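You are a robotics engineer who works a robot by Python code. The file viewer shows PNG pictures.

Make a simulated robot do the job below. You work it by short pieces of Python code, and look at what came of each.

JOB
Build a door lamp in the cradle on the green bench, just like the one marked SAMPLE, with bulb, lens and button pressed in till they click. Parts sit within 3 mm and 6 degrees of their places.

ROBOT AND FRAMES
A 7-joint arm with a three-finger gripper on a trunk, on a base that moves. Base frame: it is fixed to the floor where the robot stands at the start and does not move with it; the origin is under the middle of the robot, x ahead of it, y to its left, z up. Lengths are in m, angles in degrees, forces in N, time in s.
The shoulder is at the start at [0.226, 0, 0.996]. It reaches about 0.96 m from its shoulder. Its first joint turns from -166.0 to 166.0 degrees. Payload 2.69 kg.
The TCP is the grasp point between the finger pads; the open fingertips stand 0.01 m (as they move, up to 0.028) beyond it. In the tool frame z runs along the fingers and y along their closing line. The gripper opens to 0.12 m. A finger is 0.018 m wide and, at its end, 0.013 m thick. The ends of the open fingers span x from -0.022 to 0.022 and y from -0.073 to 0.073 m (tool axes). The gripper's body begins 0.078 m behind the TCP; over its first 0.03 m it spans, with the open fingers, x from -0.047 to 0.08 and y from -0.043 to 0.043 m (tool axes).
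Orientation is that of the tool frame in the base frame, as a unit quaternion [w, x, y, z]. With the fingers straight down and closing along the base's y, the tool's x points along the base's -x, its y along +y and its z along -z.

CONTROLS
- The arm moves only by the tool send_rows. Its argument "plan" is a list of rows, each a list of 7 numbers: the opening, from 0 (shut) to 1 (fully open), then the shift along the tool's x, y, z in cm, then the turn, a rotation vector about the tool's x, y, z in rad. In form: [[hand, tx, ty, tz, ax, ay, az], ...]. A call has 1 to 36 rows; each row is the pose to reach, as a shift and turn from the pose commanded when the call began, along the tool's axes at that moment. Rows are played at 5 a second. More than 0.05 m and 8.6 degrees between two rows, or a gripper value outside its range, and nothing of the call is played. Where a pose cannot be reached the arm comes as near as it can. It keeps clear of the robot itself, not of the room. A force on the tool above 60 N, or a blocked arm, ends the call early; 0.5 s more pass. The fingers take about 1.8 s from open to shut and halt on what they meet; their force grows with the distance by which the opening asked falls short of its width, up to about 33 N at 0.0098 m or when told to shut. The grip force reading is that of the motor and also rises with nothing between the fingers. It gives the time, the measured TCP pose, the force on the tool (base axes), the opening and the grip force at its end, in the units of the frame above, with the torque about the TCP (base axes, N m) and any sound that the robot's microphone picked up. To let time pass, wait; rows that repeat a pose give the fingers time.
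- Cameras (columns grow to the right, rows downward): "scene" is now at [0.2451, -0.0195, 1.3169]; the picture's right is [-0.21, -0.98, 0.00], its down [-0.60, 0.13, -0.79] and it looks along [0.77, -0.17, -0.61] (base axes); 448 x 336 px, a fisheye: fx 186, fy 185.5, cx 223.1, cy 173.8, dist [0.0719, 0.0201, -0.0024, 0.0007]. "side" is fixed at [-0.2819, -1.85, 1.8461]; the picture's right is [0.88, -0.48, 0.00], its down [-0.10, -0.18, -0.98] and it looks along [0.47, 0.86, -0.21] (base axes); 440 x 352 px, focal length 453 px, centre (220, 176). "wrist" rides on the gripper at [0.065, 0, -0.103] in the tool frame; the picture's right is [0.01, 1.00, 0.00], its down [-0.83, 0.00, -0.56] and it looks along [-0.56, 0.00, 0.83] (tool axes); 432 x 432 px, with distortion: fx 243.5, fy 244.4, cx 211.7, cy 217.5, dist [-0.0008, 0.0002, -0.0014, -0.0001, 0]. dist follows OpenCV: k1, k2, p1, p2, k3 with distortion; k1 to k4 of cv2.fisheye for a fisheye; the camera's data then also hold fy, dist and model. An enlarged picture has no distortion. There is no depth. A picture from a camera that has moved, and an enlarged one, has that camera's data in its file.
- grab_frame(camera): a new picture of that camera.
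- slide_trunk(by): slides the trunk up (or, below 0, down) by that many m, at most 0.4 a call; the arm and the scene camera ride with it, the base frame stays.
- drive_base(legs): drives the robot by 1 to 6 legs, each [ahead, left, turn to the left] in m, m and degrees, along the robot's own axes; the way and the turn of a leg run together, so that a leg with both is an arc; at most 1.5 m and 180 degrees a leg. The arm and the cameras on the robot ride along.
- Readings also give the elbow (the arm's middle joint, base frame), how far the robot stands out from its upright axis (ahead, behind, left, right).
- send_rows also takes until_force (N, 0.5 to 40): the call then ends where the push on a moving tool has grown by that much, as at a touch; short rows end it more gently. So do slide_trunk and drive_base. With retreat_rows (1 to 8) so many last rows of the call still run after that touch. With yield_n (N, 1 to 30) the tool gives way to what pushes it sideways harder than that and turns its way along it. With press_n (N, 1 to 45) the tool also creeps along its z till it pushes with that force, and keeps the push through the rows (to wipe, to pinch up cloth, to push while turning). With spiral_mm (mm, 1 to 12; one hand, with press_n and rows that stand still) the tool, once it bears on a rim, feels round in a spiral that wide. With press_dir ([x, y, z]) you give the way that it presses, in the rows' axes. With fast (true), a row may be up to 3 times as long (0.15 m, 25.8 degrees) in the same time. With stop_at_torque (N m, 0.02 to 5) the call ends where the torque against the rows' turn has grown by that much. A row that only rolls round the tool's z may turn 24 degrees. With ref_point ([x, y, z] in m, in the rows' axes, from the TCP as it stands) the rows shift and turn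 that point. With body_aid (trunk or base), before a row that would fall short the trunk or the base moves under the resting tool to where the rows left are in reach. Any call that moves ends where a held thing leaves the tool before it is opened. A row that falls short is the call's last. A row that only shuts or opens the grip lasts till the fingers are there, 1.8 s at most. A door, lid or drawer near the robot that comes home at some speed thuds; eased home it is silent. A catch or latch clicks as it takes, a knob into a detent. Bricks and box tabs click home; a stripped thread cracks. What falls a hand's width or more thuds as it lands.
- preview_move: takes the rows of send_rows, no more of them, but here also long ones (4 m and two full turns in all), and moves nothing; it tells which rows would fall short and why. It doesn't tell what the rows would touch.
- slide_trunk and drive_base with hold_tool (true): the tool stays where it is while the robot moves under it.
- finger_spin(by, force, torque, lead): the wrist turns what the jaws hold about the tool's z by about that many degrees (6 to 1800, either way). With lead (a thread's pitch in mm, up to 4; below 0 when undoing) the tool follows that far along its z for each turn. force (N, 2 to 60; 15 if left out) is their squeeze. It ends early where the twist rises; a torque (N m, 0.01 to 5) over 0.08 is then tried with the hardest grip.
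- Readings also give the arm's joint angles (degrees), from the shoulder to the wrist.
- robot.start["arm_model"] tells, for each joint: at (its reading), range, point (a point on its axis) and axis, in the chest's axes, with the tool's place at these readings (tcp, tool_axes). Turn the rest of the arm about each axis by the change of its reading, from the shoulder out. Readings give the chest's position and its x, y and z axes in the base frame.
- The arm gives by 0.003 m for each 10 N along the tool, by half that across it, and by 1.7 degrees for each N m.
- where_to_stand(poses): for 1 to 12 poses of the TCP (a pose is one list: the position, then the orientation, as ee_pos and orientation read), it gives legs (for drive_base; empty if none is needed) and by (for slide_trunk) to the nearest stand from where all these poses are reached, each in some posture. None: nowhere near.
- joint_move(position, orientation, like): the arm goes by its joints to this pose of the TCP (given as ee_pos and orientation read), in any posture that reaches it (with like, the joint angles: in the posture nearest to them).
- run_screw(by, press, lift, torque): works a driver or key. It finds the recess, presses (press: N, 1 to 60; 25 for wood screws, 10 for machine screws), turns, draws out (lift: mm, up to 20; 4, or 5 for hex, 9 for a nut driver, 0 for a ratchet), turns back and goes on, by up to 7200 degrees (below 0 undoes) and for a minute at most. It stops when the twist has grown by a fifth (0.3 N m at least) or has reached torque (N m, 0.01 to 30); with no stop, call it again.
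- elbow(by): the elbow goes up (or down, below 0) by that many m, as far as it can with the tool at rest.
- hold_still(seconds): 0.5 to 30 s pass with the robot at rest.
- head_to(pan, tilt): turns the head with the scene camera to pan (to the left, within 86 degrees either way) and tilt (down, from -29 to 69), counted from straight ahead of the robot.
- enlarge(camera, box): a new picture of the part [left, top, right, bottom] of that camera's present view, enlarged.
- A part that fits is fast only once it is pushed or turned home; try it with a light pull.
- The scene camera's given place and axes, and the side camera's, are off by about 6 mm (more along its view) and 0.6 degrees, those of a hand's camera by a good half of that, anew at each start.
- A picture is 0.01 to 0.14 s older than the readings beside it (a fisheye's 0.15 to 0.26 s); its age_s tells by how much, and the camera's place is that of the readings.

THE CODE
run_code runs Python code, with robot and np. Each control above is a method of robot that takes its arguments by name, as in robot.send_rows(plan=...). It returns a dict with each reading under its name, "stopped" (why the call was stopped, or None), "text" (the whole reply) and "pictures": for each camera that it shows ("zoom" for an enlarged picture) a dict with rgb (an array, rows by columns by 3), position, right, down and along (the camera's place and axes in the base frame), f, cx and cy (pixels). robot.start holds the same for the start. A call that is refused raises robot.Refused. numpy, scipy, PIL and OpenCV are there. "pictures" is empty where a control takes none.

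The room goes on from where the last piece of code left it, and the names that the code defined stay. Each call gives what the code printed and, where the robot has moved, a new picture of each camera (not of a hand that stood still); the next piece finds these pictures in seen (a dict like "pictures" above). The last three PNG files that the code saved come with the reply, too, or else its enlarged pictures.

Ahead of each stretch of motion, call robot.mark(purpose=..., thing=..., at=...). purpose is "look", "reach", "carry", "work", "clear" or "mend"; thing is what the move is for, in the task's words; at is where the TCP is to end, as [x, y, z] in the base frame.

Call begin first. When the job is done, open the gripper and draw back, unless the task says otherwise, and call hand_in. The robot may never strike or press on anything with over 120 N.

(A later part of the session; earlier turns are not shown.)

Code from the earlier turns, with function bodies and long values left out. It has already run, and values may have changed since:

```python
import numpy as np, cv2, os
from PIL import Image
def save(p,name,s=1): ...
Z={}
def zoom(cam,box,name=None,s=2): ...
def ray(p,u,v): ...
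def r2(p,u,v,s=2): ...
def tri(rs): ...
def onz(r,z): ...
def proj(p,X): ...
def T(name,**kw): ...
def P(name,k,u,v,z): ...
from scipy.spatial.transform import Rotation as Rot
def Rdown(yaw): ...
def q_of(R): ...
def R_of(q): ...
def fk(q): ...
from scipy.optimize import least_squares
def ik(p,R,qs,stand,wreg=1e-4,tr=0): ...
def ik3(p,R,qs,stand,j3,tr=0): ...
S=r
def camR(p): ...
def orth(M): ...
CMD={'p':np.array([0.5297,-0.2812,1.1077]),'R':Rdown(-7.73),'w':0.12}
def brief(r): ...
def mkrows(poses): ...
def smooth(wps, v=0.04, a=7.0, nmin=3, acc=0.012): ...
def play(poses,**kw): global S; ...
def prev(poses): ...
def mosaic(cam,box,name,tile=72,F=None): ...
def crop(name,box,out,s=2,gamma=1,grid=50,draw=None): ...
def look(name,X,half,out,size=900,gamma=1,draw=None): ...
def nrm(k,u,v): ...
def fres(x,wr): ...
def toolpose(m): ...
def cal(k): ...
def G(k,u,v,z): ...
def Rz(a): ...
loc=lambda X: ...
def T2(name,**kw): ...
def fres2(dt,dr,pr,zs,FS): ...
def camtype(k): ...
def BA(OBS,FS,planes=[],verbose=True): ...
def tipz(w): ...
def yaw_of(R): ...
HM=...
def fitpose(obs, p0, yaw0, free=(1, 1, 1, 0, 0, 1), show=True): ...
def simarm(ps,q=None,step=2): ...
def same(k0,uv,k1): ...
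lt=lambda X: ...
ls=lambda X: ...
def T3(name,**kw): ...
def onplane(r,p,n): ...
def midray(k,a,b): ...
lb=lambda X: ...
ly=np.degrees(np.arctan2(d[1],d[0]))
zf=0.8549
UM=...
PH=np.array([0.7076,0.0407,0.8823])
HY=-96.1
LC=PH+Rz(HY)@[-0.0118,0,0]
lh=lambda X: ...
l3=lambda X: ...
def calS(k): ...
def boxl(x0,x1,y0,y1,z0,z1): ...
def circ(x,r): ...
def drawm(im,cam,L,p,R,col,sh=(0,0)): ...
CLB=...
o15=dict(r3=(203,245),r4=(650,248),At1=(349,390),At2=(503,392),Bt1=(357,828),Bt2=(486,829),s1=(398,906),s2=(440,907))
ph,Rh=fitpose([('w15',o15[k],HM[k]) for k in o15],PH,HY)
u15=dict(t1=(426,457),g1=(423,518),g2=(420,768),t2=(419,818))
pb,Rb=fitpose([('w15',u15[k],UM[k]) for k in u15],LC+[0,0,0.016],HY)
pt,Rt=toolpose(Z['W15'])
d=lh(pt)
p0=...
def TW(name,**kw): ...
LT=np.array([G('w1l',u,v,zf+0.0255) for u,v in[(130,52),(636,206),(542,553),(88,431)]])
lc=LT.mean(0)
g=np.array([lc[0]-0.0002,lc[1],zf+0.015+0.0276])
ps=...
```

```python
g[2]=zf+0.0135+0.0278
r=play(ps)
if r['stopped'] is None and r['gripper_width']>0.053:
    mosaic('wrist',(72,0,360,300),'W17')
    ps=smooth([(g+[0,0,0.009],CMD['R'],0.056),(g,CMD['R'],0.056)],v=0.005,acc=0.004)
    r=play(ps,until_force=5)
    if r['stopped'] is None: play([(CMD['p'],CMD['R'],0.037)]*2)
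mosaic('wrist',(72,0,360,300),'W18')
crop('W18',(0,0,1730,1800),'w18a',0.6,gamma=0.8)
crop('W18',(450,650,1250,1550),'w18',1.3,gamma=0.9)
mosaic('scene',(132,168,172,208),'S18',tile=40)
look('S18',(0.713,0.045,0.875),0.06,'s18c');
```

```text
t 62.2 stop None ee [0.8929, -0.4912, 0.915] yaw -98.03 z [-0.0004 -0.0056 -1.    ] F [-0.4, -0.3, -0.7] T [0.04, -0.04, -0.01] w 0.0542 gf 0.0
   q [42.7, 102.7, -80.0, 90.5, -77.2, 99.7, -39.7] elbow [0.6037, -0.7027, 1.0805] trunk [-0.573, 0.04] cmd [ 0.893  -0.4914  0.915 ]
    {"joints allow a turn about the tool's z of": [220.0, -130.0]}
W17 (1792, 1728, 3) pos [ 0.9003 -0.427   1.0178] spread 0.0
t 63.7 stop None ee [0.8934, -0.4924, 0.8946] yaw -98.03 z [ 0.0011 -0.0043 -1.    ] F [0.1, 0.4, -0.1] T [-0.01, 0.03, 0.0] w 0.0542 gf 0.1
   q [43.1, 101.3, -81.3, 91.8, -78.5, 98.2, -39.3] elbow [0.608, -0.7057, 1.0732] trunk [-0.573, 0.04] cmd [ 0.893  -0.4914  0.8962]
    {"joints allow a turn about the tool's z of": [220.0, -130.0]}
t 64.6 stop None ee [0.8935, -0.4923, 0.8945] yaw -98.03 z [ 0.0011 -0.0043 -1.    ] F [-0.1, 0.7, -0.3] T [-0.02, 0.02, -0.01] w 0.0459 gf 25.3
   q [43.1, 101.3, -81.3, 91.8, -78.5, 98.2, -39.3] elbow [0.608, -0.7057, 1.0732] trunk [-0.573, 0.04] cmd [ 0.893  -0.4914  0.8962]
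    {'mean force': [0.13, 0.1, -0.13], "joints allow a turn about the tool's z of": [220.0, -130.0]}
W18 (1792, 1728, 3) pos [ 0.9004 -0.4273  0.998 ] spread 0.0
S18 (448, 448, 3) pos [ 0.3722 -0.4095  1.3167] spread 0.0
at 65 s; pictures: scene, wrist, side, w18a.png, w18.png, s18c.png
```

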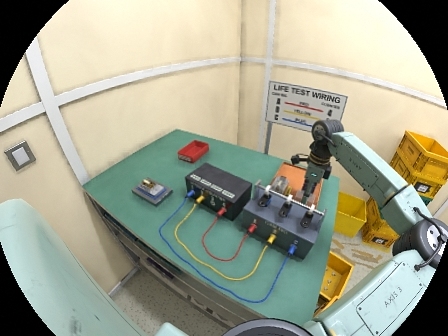

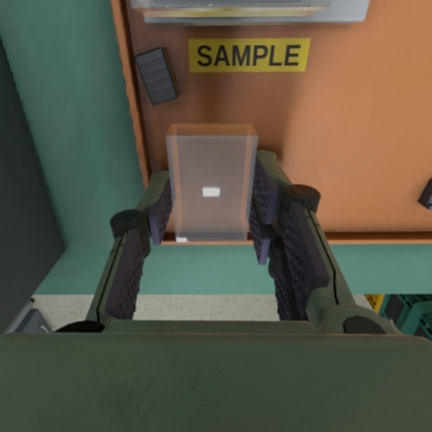

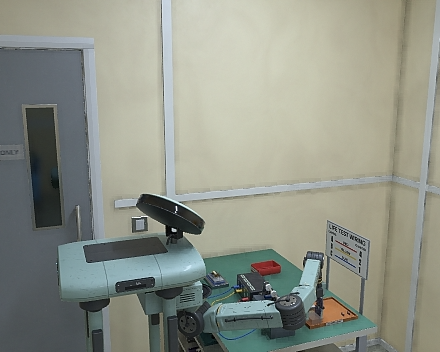

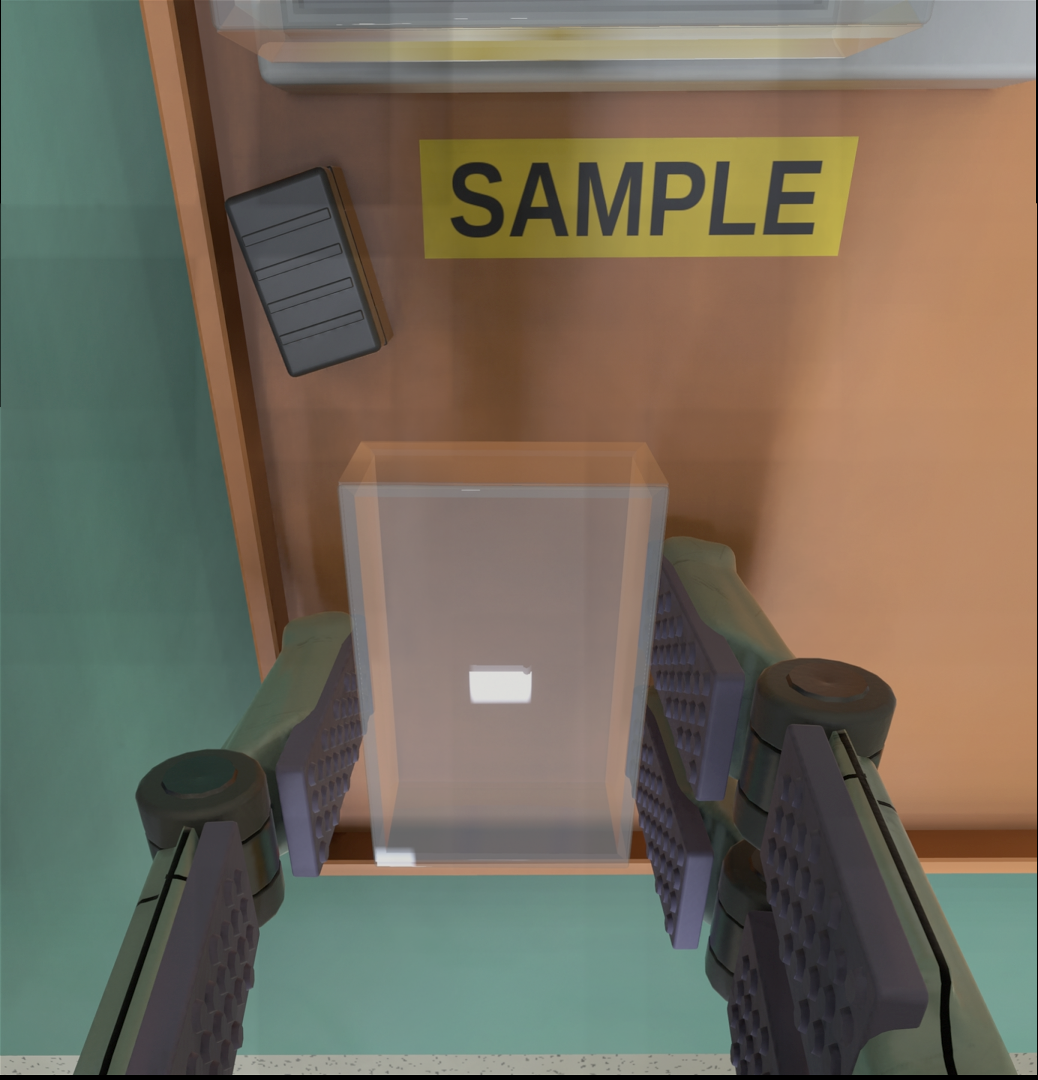

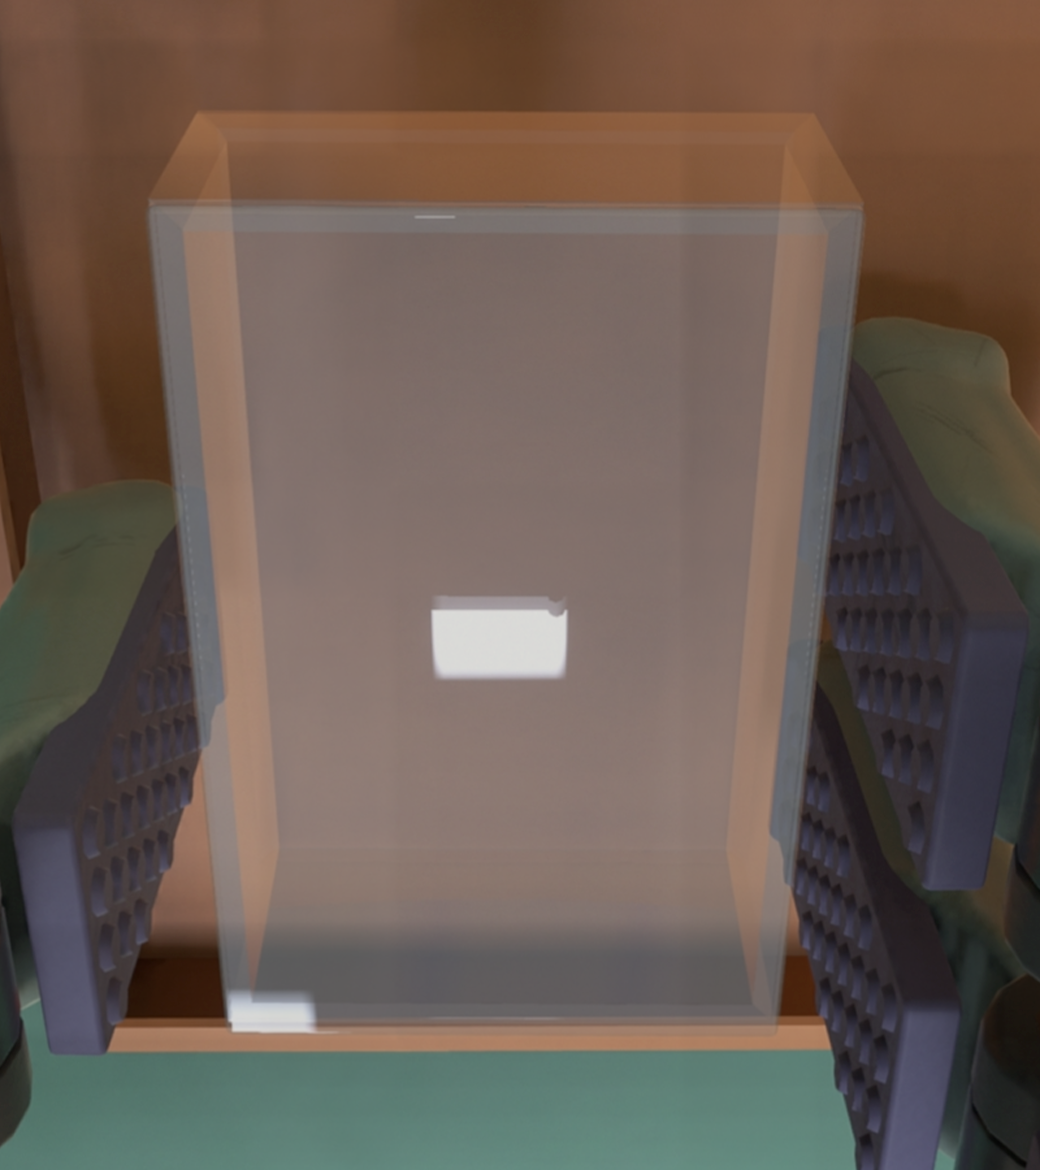

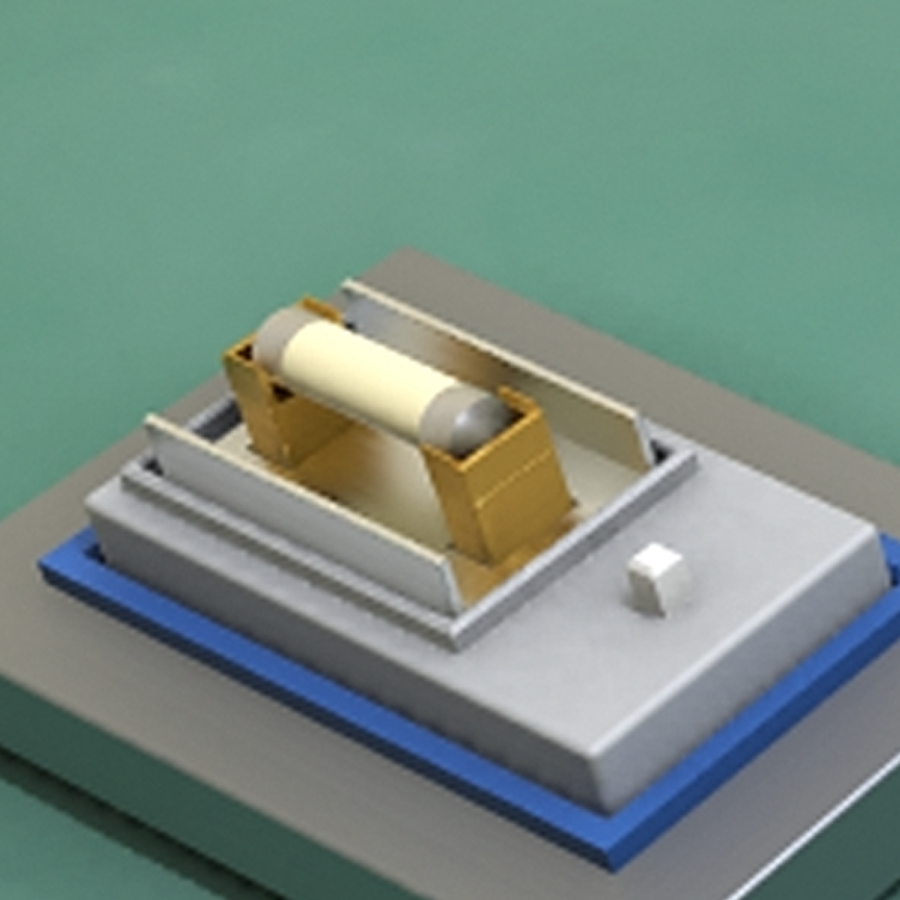

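```python
o18={(-1,-1,0):(198,111),(-1,1,0):(814,114),(-1,-1,1):(147,204),(-1,1,1):(864,207),(1,-1,1):(231,1032),(1,1,1):(776,1034)}
c18=cal('w18')
def f(x):
    R=Rz(-98)@Rot.from_rotvec(x[3:6]).as_matrix()
    return np.r_[np.concatenate([proj(c18,np.array([lc[0],lc[1],zf])+x[:3]+R@(np.array(k)*[x[6],0.023,x[7]]))-uv for k,uv in o18.items()]),x[3:5]/0.002]
s=least_squares(f,[0,0,0,0,0,0,0.034,0.025],x_scale=1e-3);print(s.x[:3]*1e3,np.degrees(s.x[3:6]),s.x[6:]*1e3,np.round(s.fun,1))
LM={k:tuple(np.array(k)*[s.x[6]*1e3,23,s.x[7]*1e3]) for k in o18}
pl,Rl=fitpose([('w18',o18[k],LM[k]) for k in o18],(lc[0],lc[1],zf),-98)
pt,Rt=toolpose(Z['W18']);inh=Rt.T@(pl-pt);print('in tool',inh,yaw_of(Rt))
PH=np.array([0.7077,0.0406,0.8827]);HY=-96.2
LC=PH+Rz(HY)@[-0.0118,0,0]
g=LC+[0,0,0.007]-Rdown(HY)@inh;print(g)
w=0.037
ps=smooth([(CMD['p']+[0,0,0.065],CMD['R'],w),((0.893,-0.43,1.025),Rdown(-98),w),((0.84,-0.22,1.055),Rdown(-97),w),((g[0]+0.02,g[1]-0.035,1.025),Rdown(HY),w),(g+[0,0,0.045],Rdown(HY),w),(g+[0,0,0.02],Rdown(HY),w)],acc=0.01)
ps=ps[:-1]+[(g+[0,0,d],Rdown(HY),w) for d in(0.018,0.011,0.006,0.002,0)]
print([round(p[0][2]-g[2],4) for p in ps[-9:]])
if prev(ps):
    robot.mark(purpose='carry',thing='lens',at=list(g-[0,0,0.007]))
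    play(ps)
    mosaic('wrist',(126,72,300,280),'W19')
    crop('W19',(100,130,950,1200),'w19',1.2,gamma=0.7)
    mosaic('scene',(132,164,168,200),'S19',tile=36)
    look('S19',(0.713,0.05,0.885),0.05,'s19c',gamma=0.8);
```

```text
[-0.7555 -0.6259 -0.1358] [-0.0151  0.1467  0.1378] [34.2762 24.7226] [ 1.3  1.  -0.7  0.1 -0.3 -0.2  0.4 -0.8 -1.   0.   0.3  0.1 -0.1  1.3]
pose [ 0.8924 -0.4921  0.8547] yaw -97.86 tilt [0. 0.] rms px 0.92 max 1.6
in tool [-0.     -0.      0.0403] -97.9607158929917
[0.709  0.0524 0.93  ]
[np.float64(0.0934), np.float64(0.0688), np.float64(0.044), np.float64(0.027), np.float64(0.018), np.float64(0.011), np.float64(0.006), np.float64(0.002), np.float64(0.0)]
26 every row is in reach
t 70.0 stop None ee [0.7095, 0.0522, 0.9285] yaw -96.00 z [-0.0057  0.0003 -1.    ] F [-0.7, 0.4, -0.7] T [-0.02, 0.01, -0.01] w 0.0459 gf 25.3
   q [-28.5, 109.6, -92.0, 66.5, -70.9, 96.0, 4.0] elbow [0.6655, -0.2999, 1.1129] trunk [-0.573, 0.04] cmd [0.709  0.0524 0.93  ]
    {"joints allow a turn about the tool's z of": [170.0, -170.0]}
W19 (1243, 1043, 3) pos [0.7154 0.1167 1.0319] spread 0.0
S19 (448, 447, 3) pos [ 0.3723 -0.4095  1.3166] spread 0.0
at 70 s; pictures: scene, wrist, side, w19.png, s19c.png
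```

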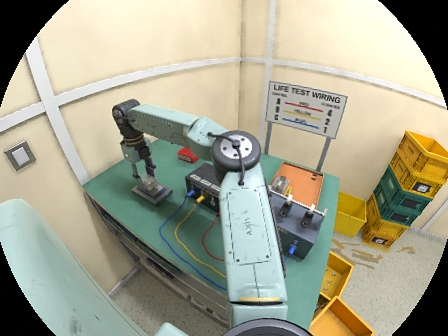

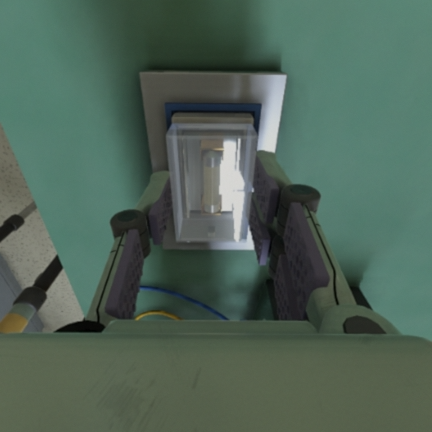

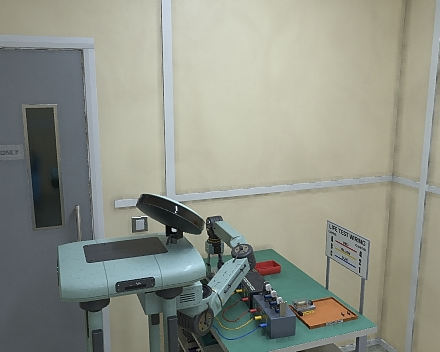

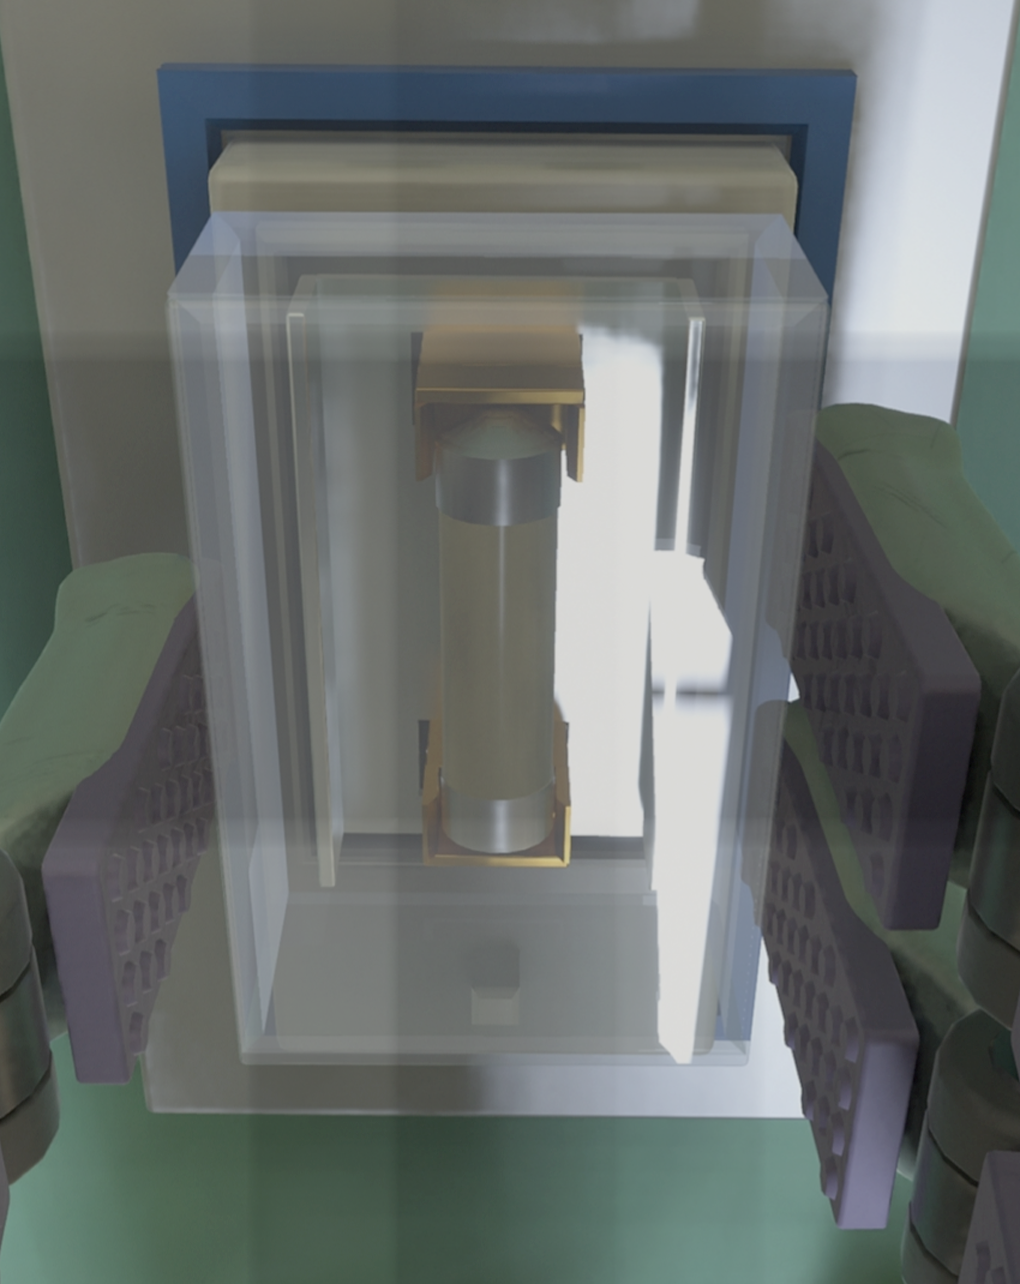

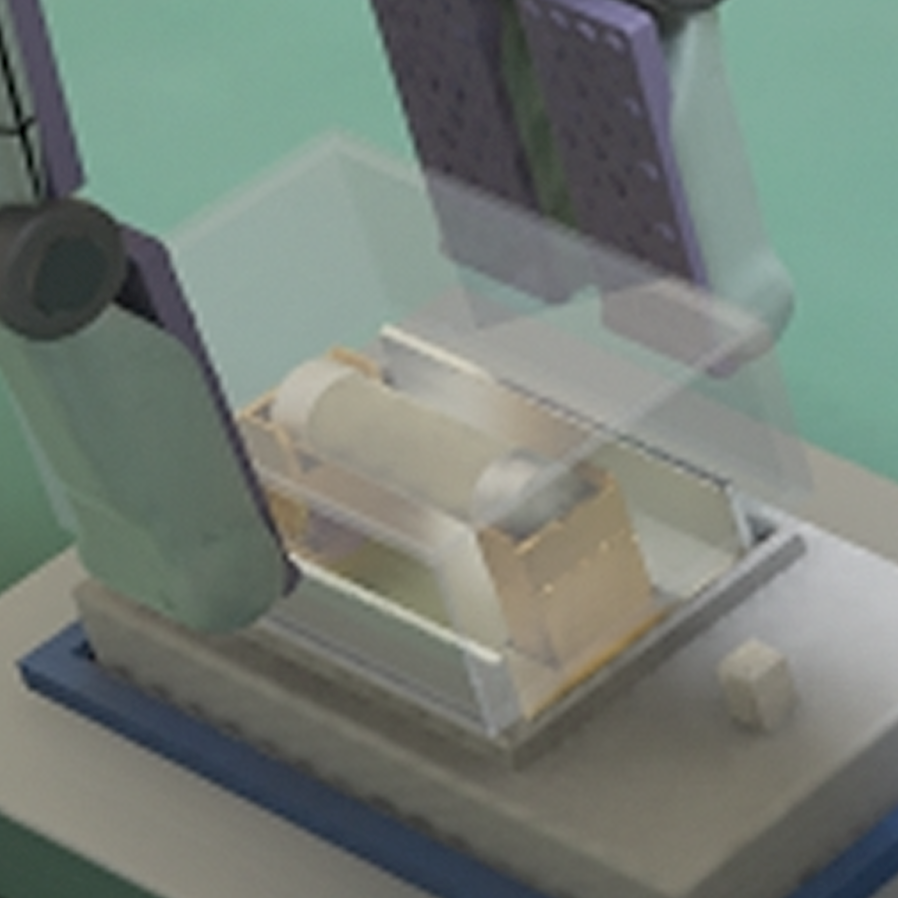

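```python
o19=dict(r3=(256,226),At1=(416,388),At2=(585,391),Bt1=(425,864),Bt2=(568,866),s1=(473,947),s2=(518,948))
ph,Rh=fitpose([('w19',o19[k],HM[k]) for k in o19],PH,HY)
print('sides',lh(G('w19',208,181,ph[2])),lh(G('w19',799,185,ph[2])))
l19={(-1,-1,0):(215,212),(-1,1,0):(783,214),(-1,-1,1):(167,297),(-1,1,1):(829,300),(1,-1,1):(243,1063),(1,1,1):(748,1066)}
print([same('w18',o18[k],'w19') for k in o18])
pl,Rl=fitpose([('w19',l19[k],LM[k]) for k in l19],LC,HY,free=(1,1,1,1,1,1))
pt,Rt=toolpose(Z['W19']);print(lh(pl),lh(pt+Rt@inh),yaw_of(Rt))
```

```text
pose [0.7075 0.041  0.8817] yaw -96.23 tilt [0. 0.] rms px 1.02 max 2.1
sides [-46.36 -24.86   0.  ] [-46.52  24.94   0.  ]
[array([213.4793, 212.2475]), array([782.0946, 215.0168]), array([166.4023, 298.0937]), array([828.2485, 300.8629]), array([ 243.9408, 1062.4014]), array([ 747.0177, 1064.2475])]
pose [0.7086 0.0523 0.8889] yaw -95.94 tilt [-0.2211  0.1679] rms px 0.47 max 0.9
[-11.35  -0.09   7.25] [-11.19  -0.16   6.99] -96.02811435598764
at 70 s; pictures: none, as the robot has not moved
```

```python
mosaic('scene',(138,168,164,194),'S19b',tile=26)
look('S19b',(0.713,0.034,0.882),0.033,'s19d',gamma=1)
im=Z['s19d']['rgb'].astype(np.float32);im=np.clip((im-cv2.GaussianBlur(im,(0,0),25))*2.2+140,0,255).astype(np.uint8)
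Image.fromarray(im).save('k1.png')
cs=calS('s19d');im2=im.copy();sh=np.array([-23.7,-12.8])*0.025/0.033
drawm(im2,cs,CLB[6:]+boxl(-43.3,19.65,-20.5,20.5,0,3)+boxl(32.86,37.8,-2.47,2.47,0,6),ph,Rh,(255,0,0),sh);drawm(im2,cs,boxl(-34.28,34.28,-23,23,0,24.7),pl,Rl,(0,0,255),sh)
Image.fromarray(im2).save('k2.png')
```

```text
S19b (448, 448, 3) pos [ 0.3723 -0.4095  1.3166] spread 0.0
at 70 s; pictures: s19d.png, k1.png, k2.png
```

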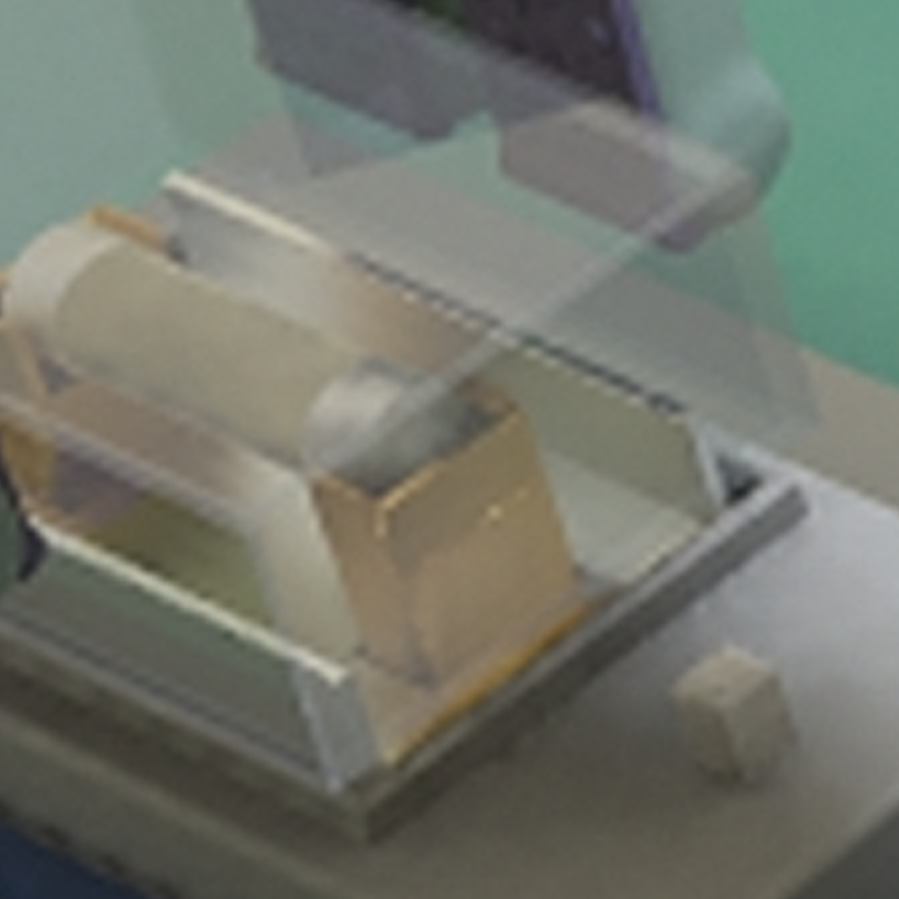

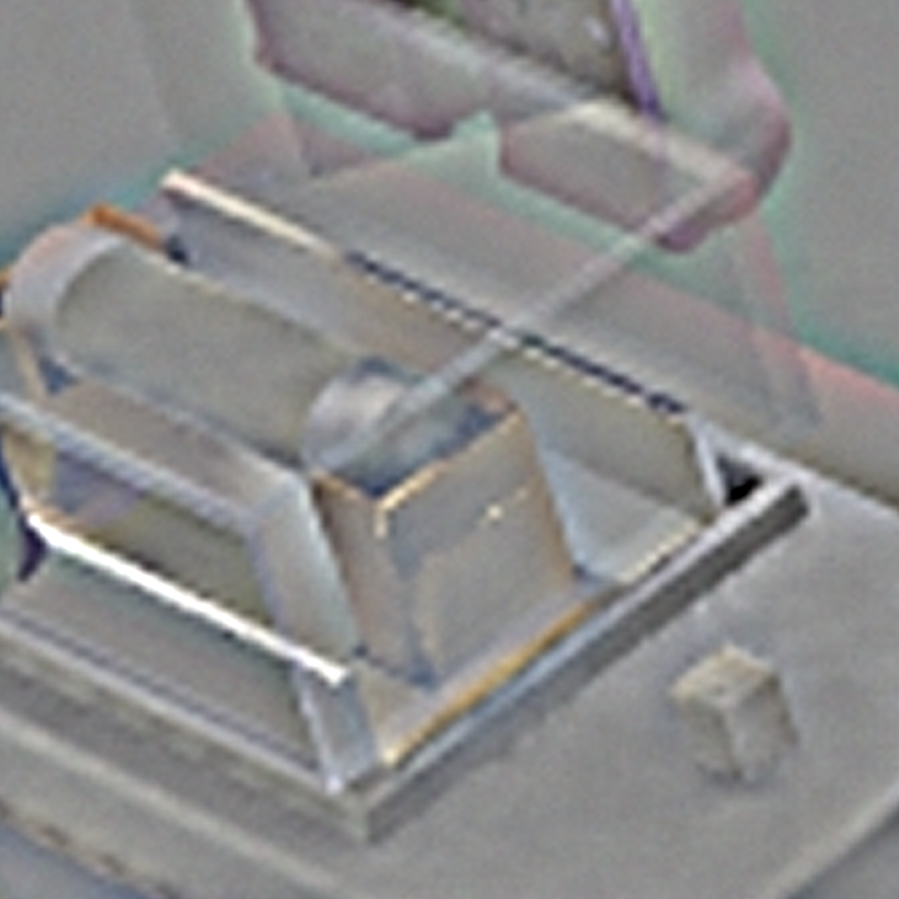

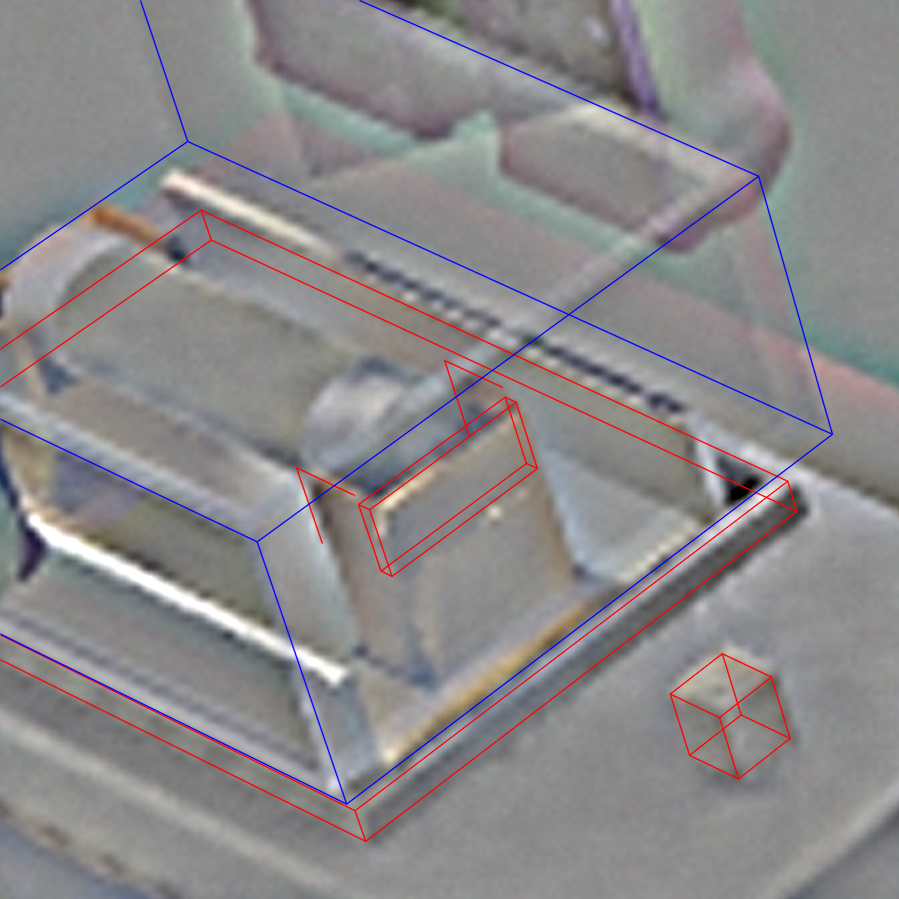

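```python
robot.mark(purpose='work',thing='lens',at=list(CMD['p']-[0,0,0.008]))
p0=CMD['p']+Rh@[-0.0001,0.0001,0]
r=play([(p0+[0,0,-d/1000],CMD['R'],0.037) for d in(1.8,3.6,5.1,6.6,8.1,9.6,11.1,12.6,12.6)],until_force=20)
mosaic('wrist',(126,72,300,280),'W20')
crop('W20',(100,130,950,1200),'w20',1.2,gamma=0.7)
mosaic('scene',(132,164,168,200),'S20',tile=36)
look('S20',(0.713,0.05,0.885),0.05,'s20c',gamma=0.8);
```

```text
t 72.0 stop None ee [0.7089, 0.0531, 0.9231] yaw -96.00 z [ 0.0013 -0.0015 -1.    ] F [1.7, 0.5, 12.4] T [-0.14, -0.13, 0.01] w 0.0459 gf 25.7
   q [-28.4, 109.1, -92.4, 67.2, -71.5, 95.3, 4.3] elbow [0.6652, -0.3029, 1.1097] trunk [-0.573, 0.04] cmd [0.7091 0.0524 0.9174]
    {"joints allow a turn about the tool's z of": [170.0, -170.0], 'heard': 'snap'}
W20 (1243, 1043, 3) pos [0.7146 0.1175 1.0244] spread 0.0
S20 (448, 447, 3) pos [ 0.3715 -0.4101  1.317 ] spread 0.0
at 72 s; pictures: scene, wrist, side, w20.png, s20c.png
```

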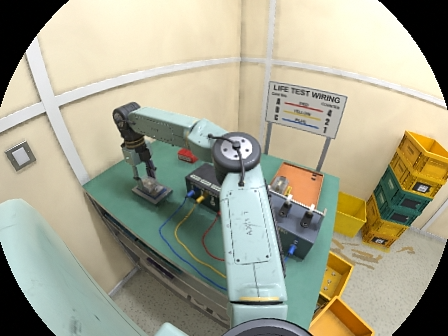

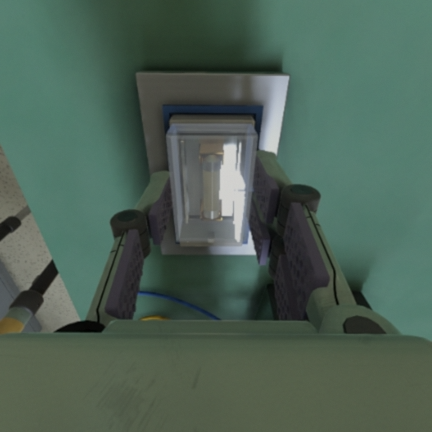

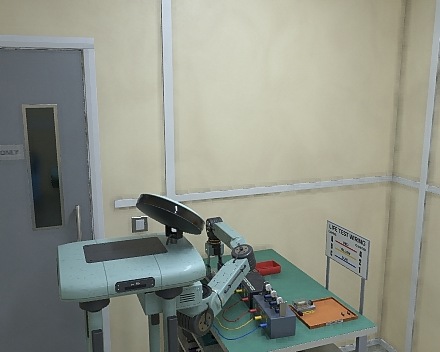

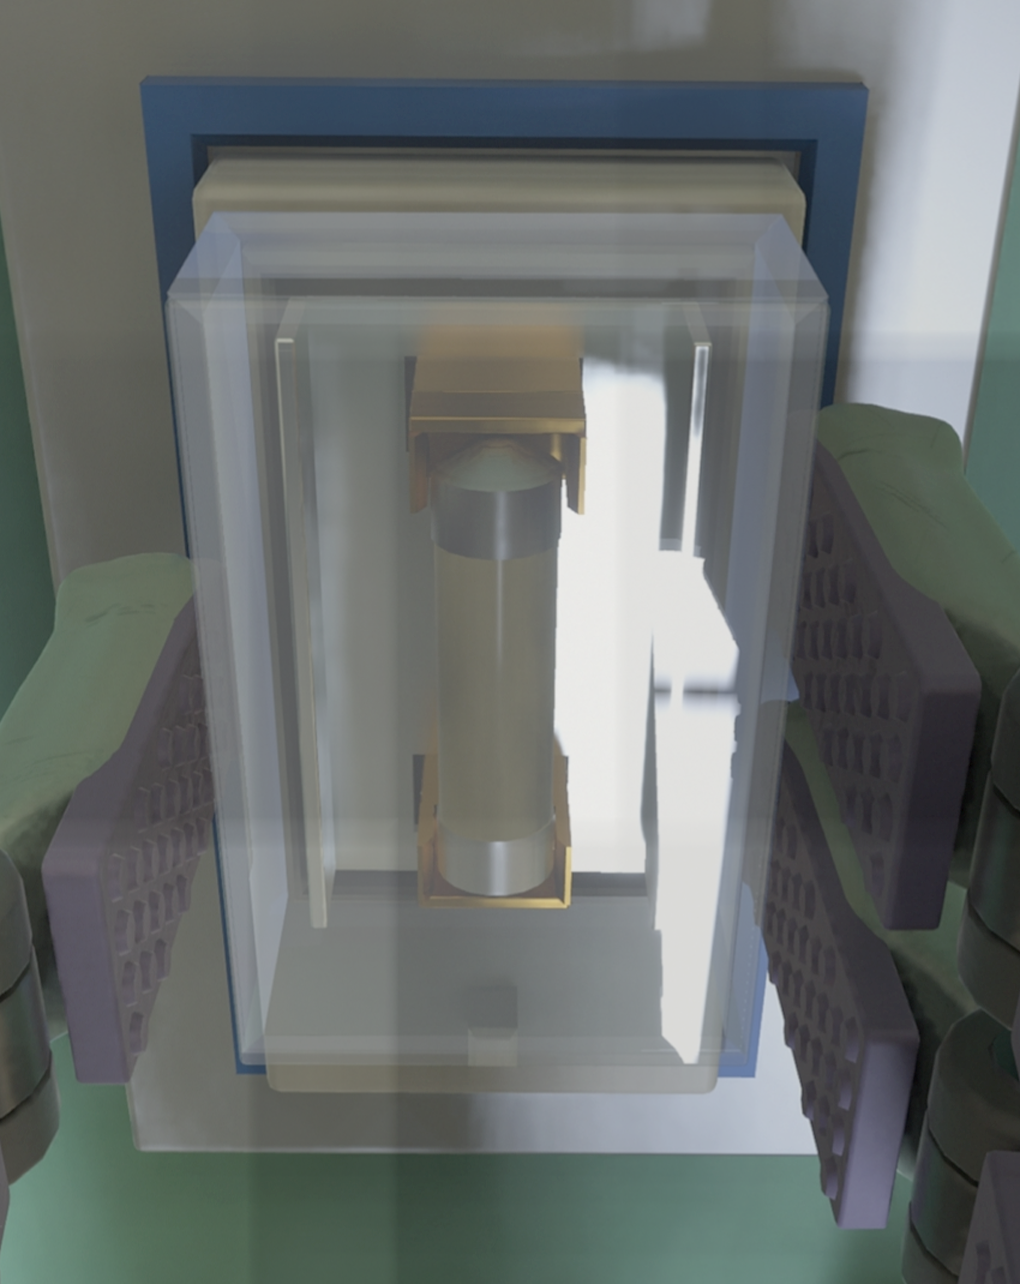

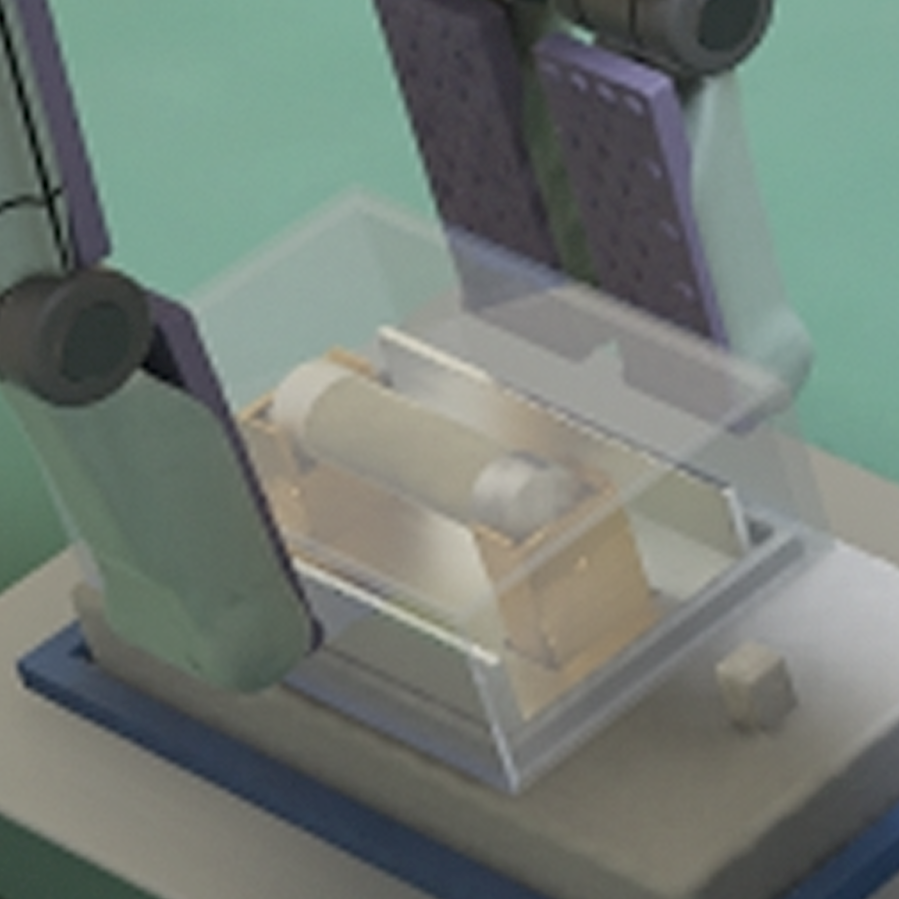

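```python
pn=CMD['p']+[0,0,0.0052]
r=play([(pn-[0,0,0.002],CMD['R'],0.037),(pn+[0,0,0.0005],CMD['R'],0.037),(pn+[0,0,0.002],CMD['R'],0.037)],until_force=25)
mosaic('wrist',(126,72,300,280),'W21')
crop('W21',(100,130,950,1200),'w21',1.2,gamma=0.7)
crop('W18',(220,60,760,760),'w18k',1.7,gamma=0.6)
crop('W17',(220,60,760,760),'w17k',1.7,gamma=0.6);
```

```text
t 72.8 stop None ee [0.7091, 0.0531, 0.9233] yaw -95.91 z [-0.0015 -0.0013 -1.    ] F [0.3, 0.4, -0.1] T [-0.02, -0.03, 0.0] w 0.0459 gf 25.5
   q [-28.3, 109.2, -92.3, 67.1, -71.3, 95.4, 4.2] elbow [0.6641, -0.3047, 1.1148] trunk [-0.573, 0.04] cmd [0.7091 0.0524 0.9246]
    {"joints allow a turn about the tool's z of": [170.0, -170.0]}
W21 (1243, 1043, 3) pos [0.7147 0.1172 1.0263] spread 0.0
at 73 s; pictures: scene, wrist, side, w21.png, w18k.png, w17k.png
```

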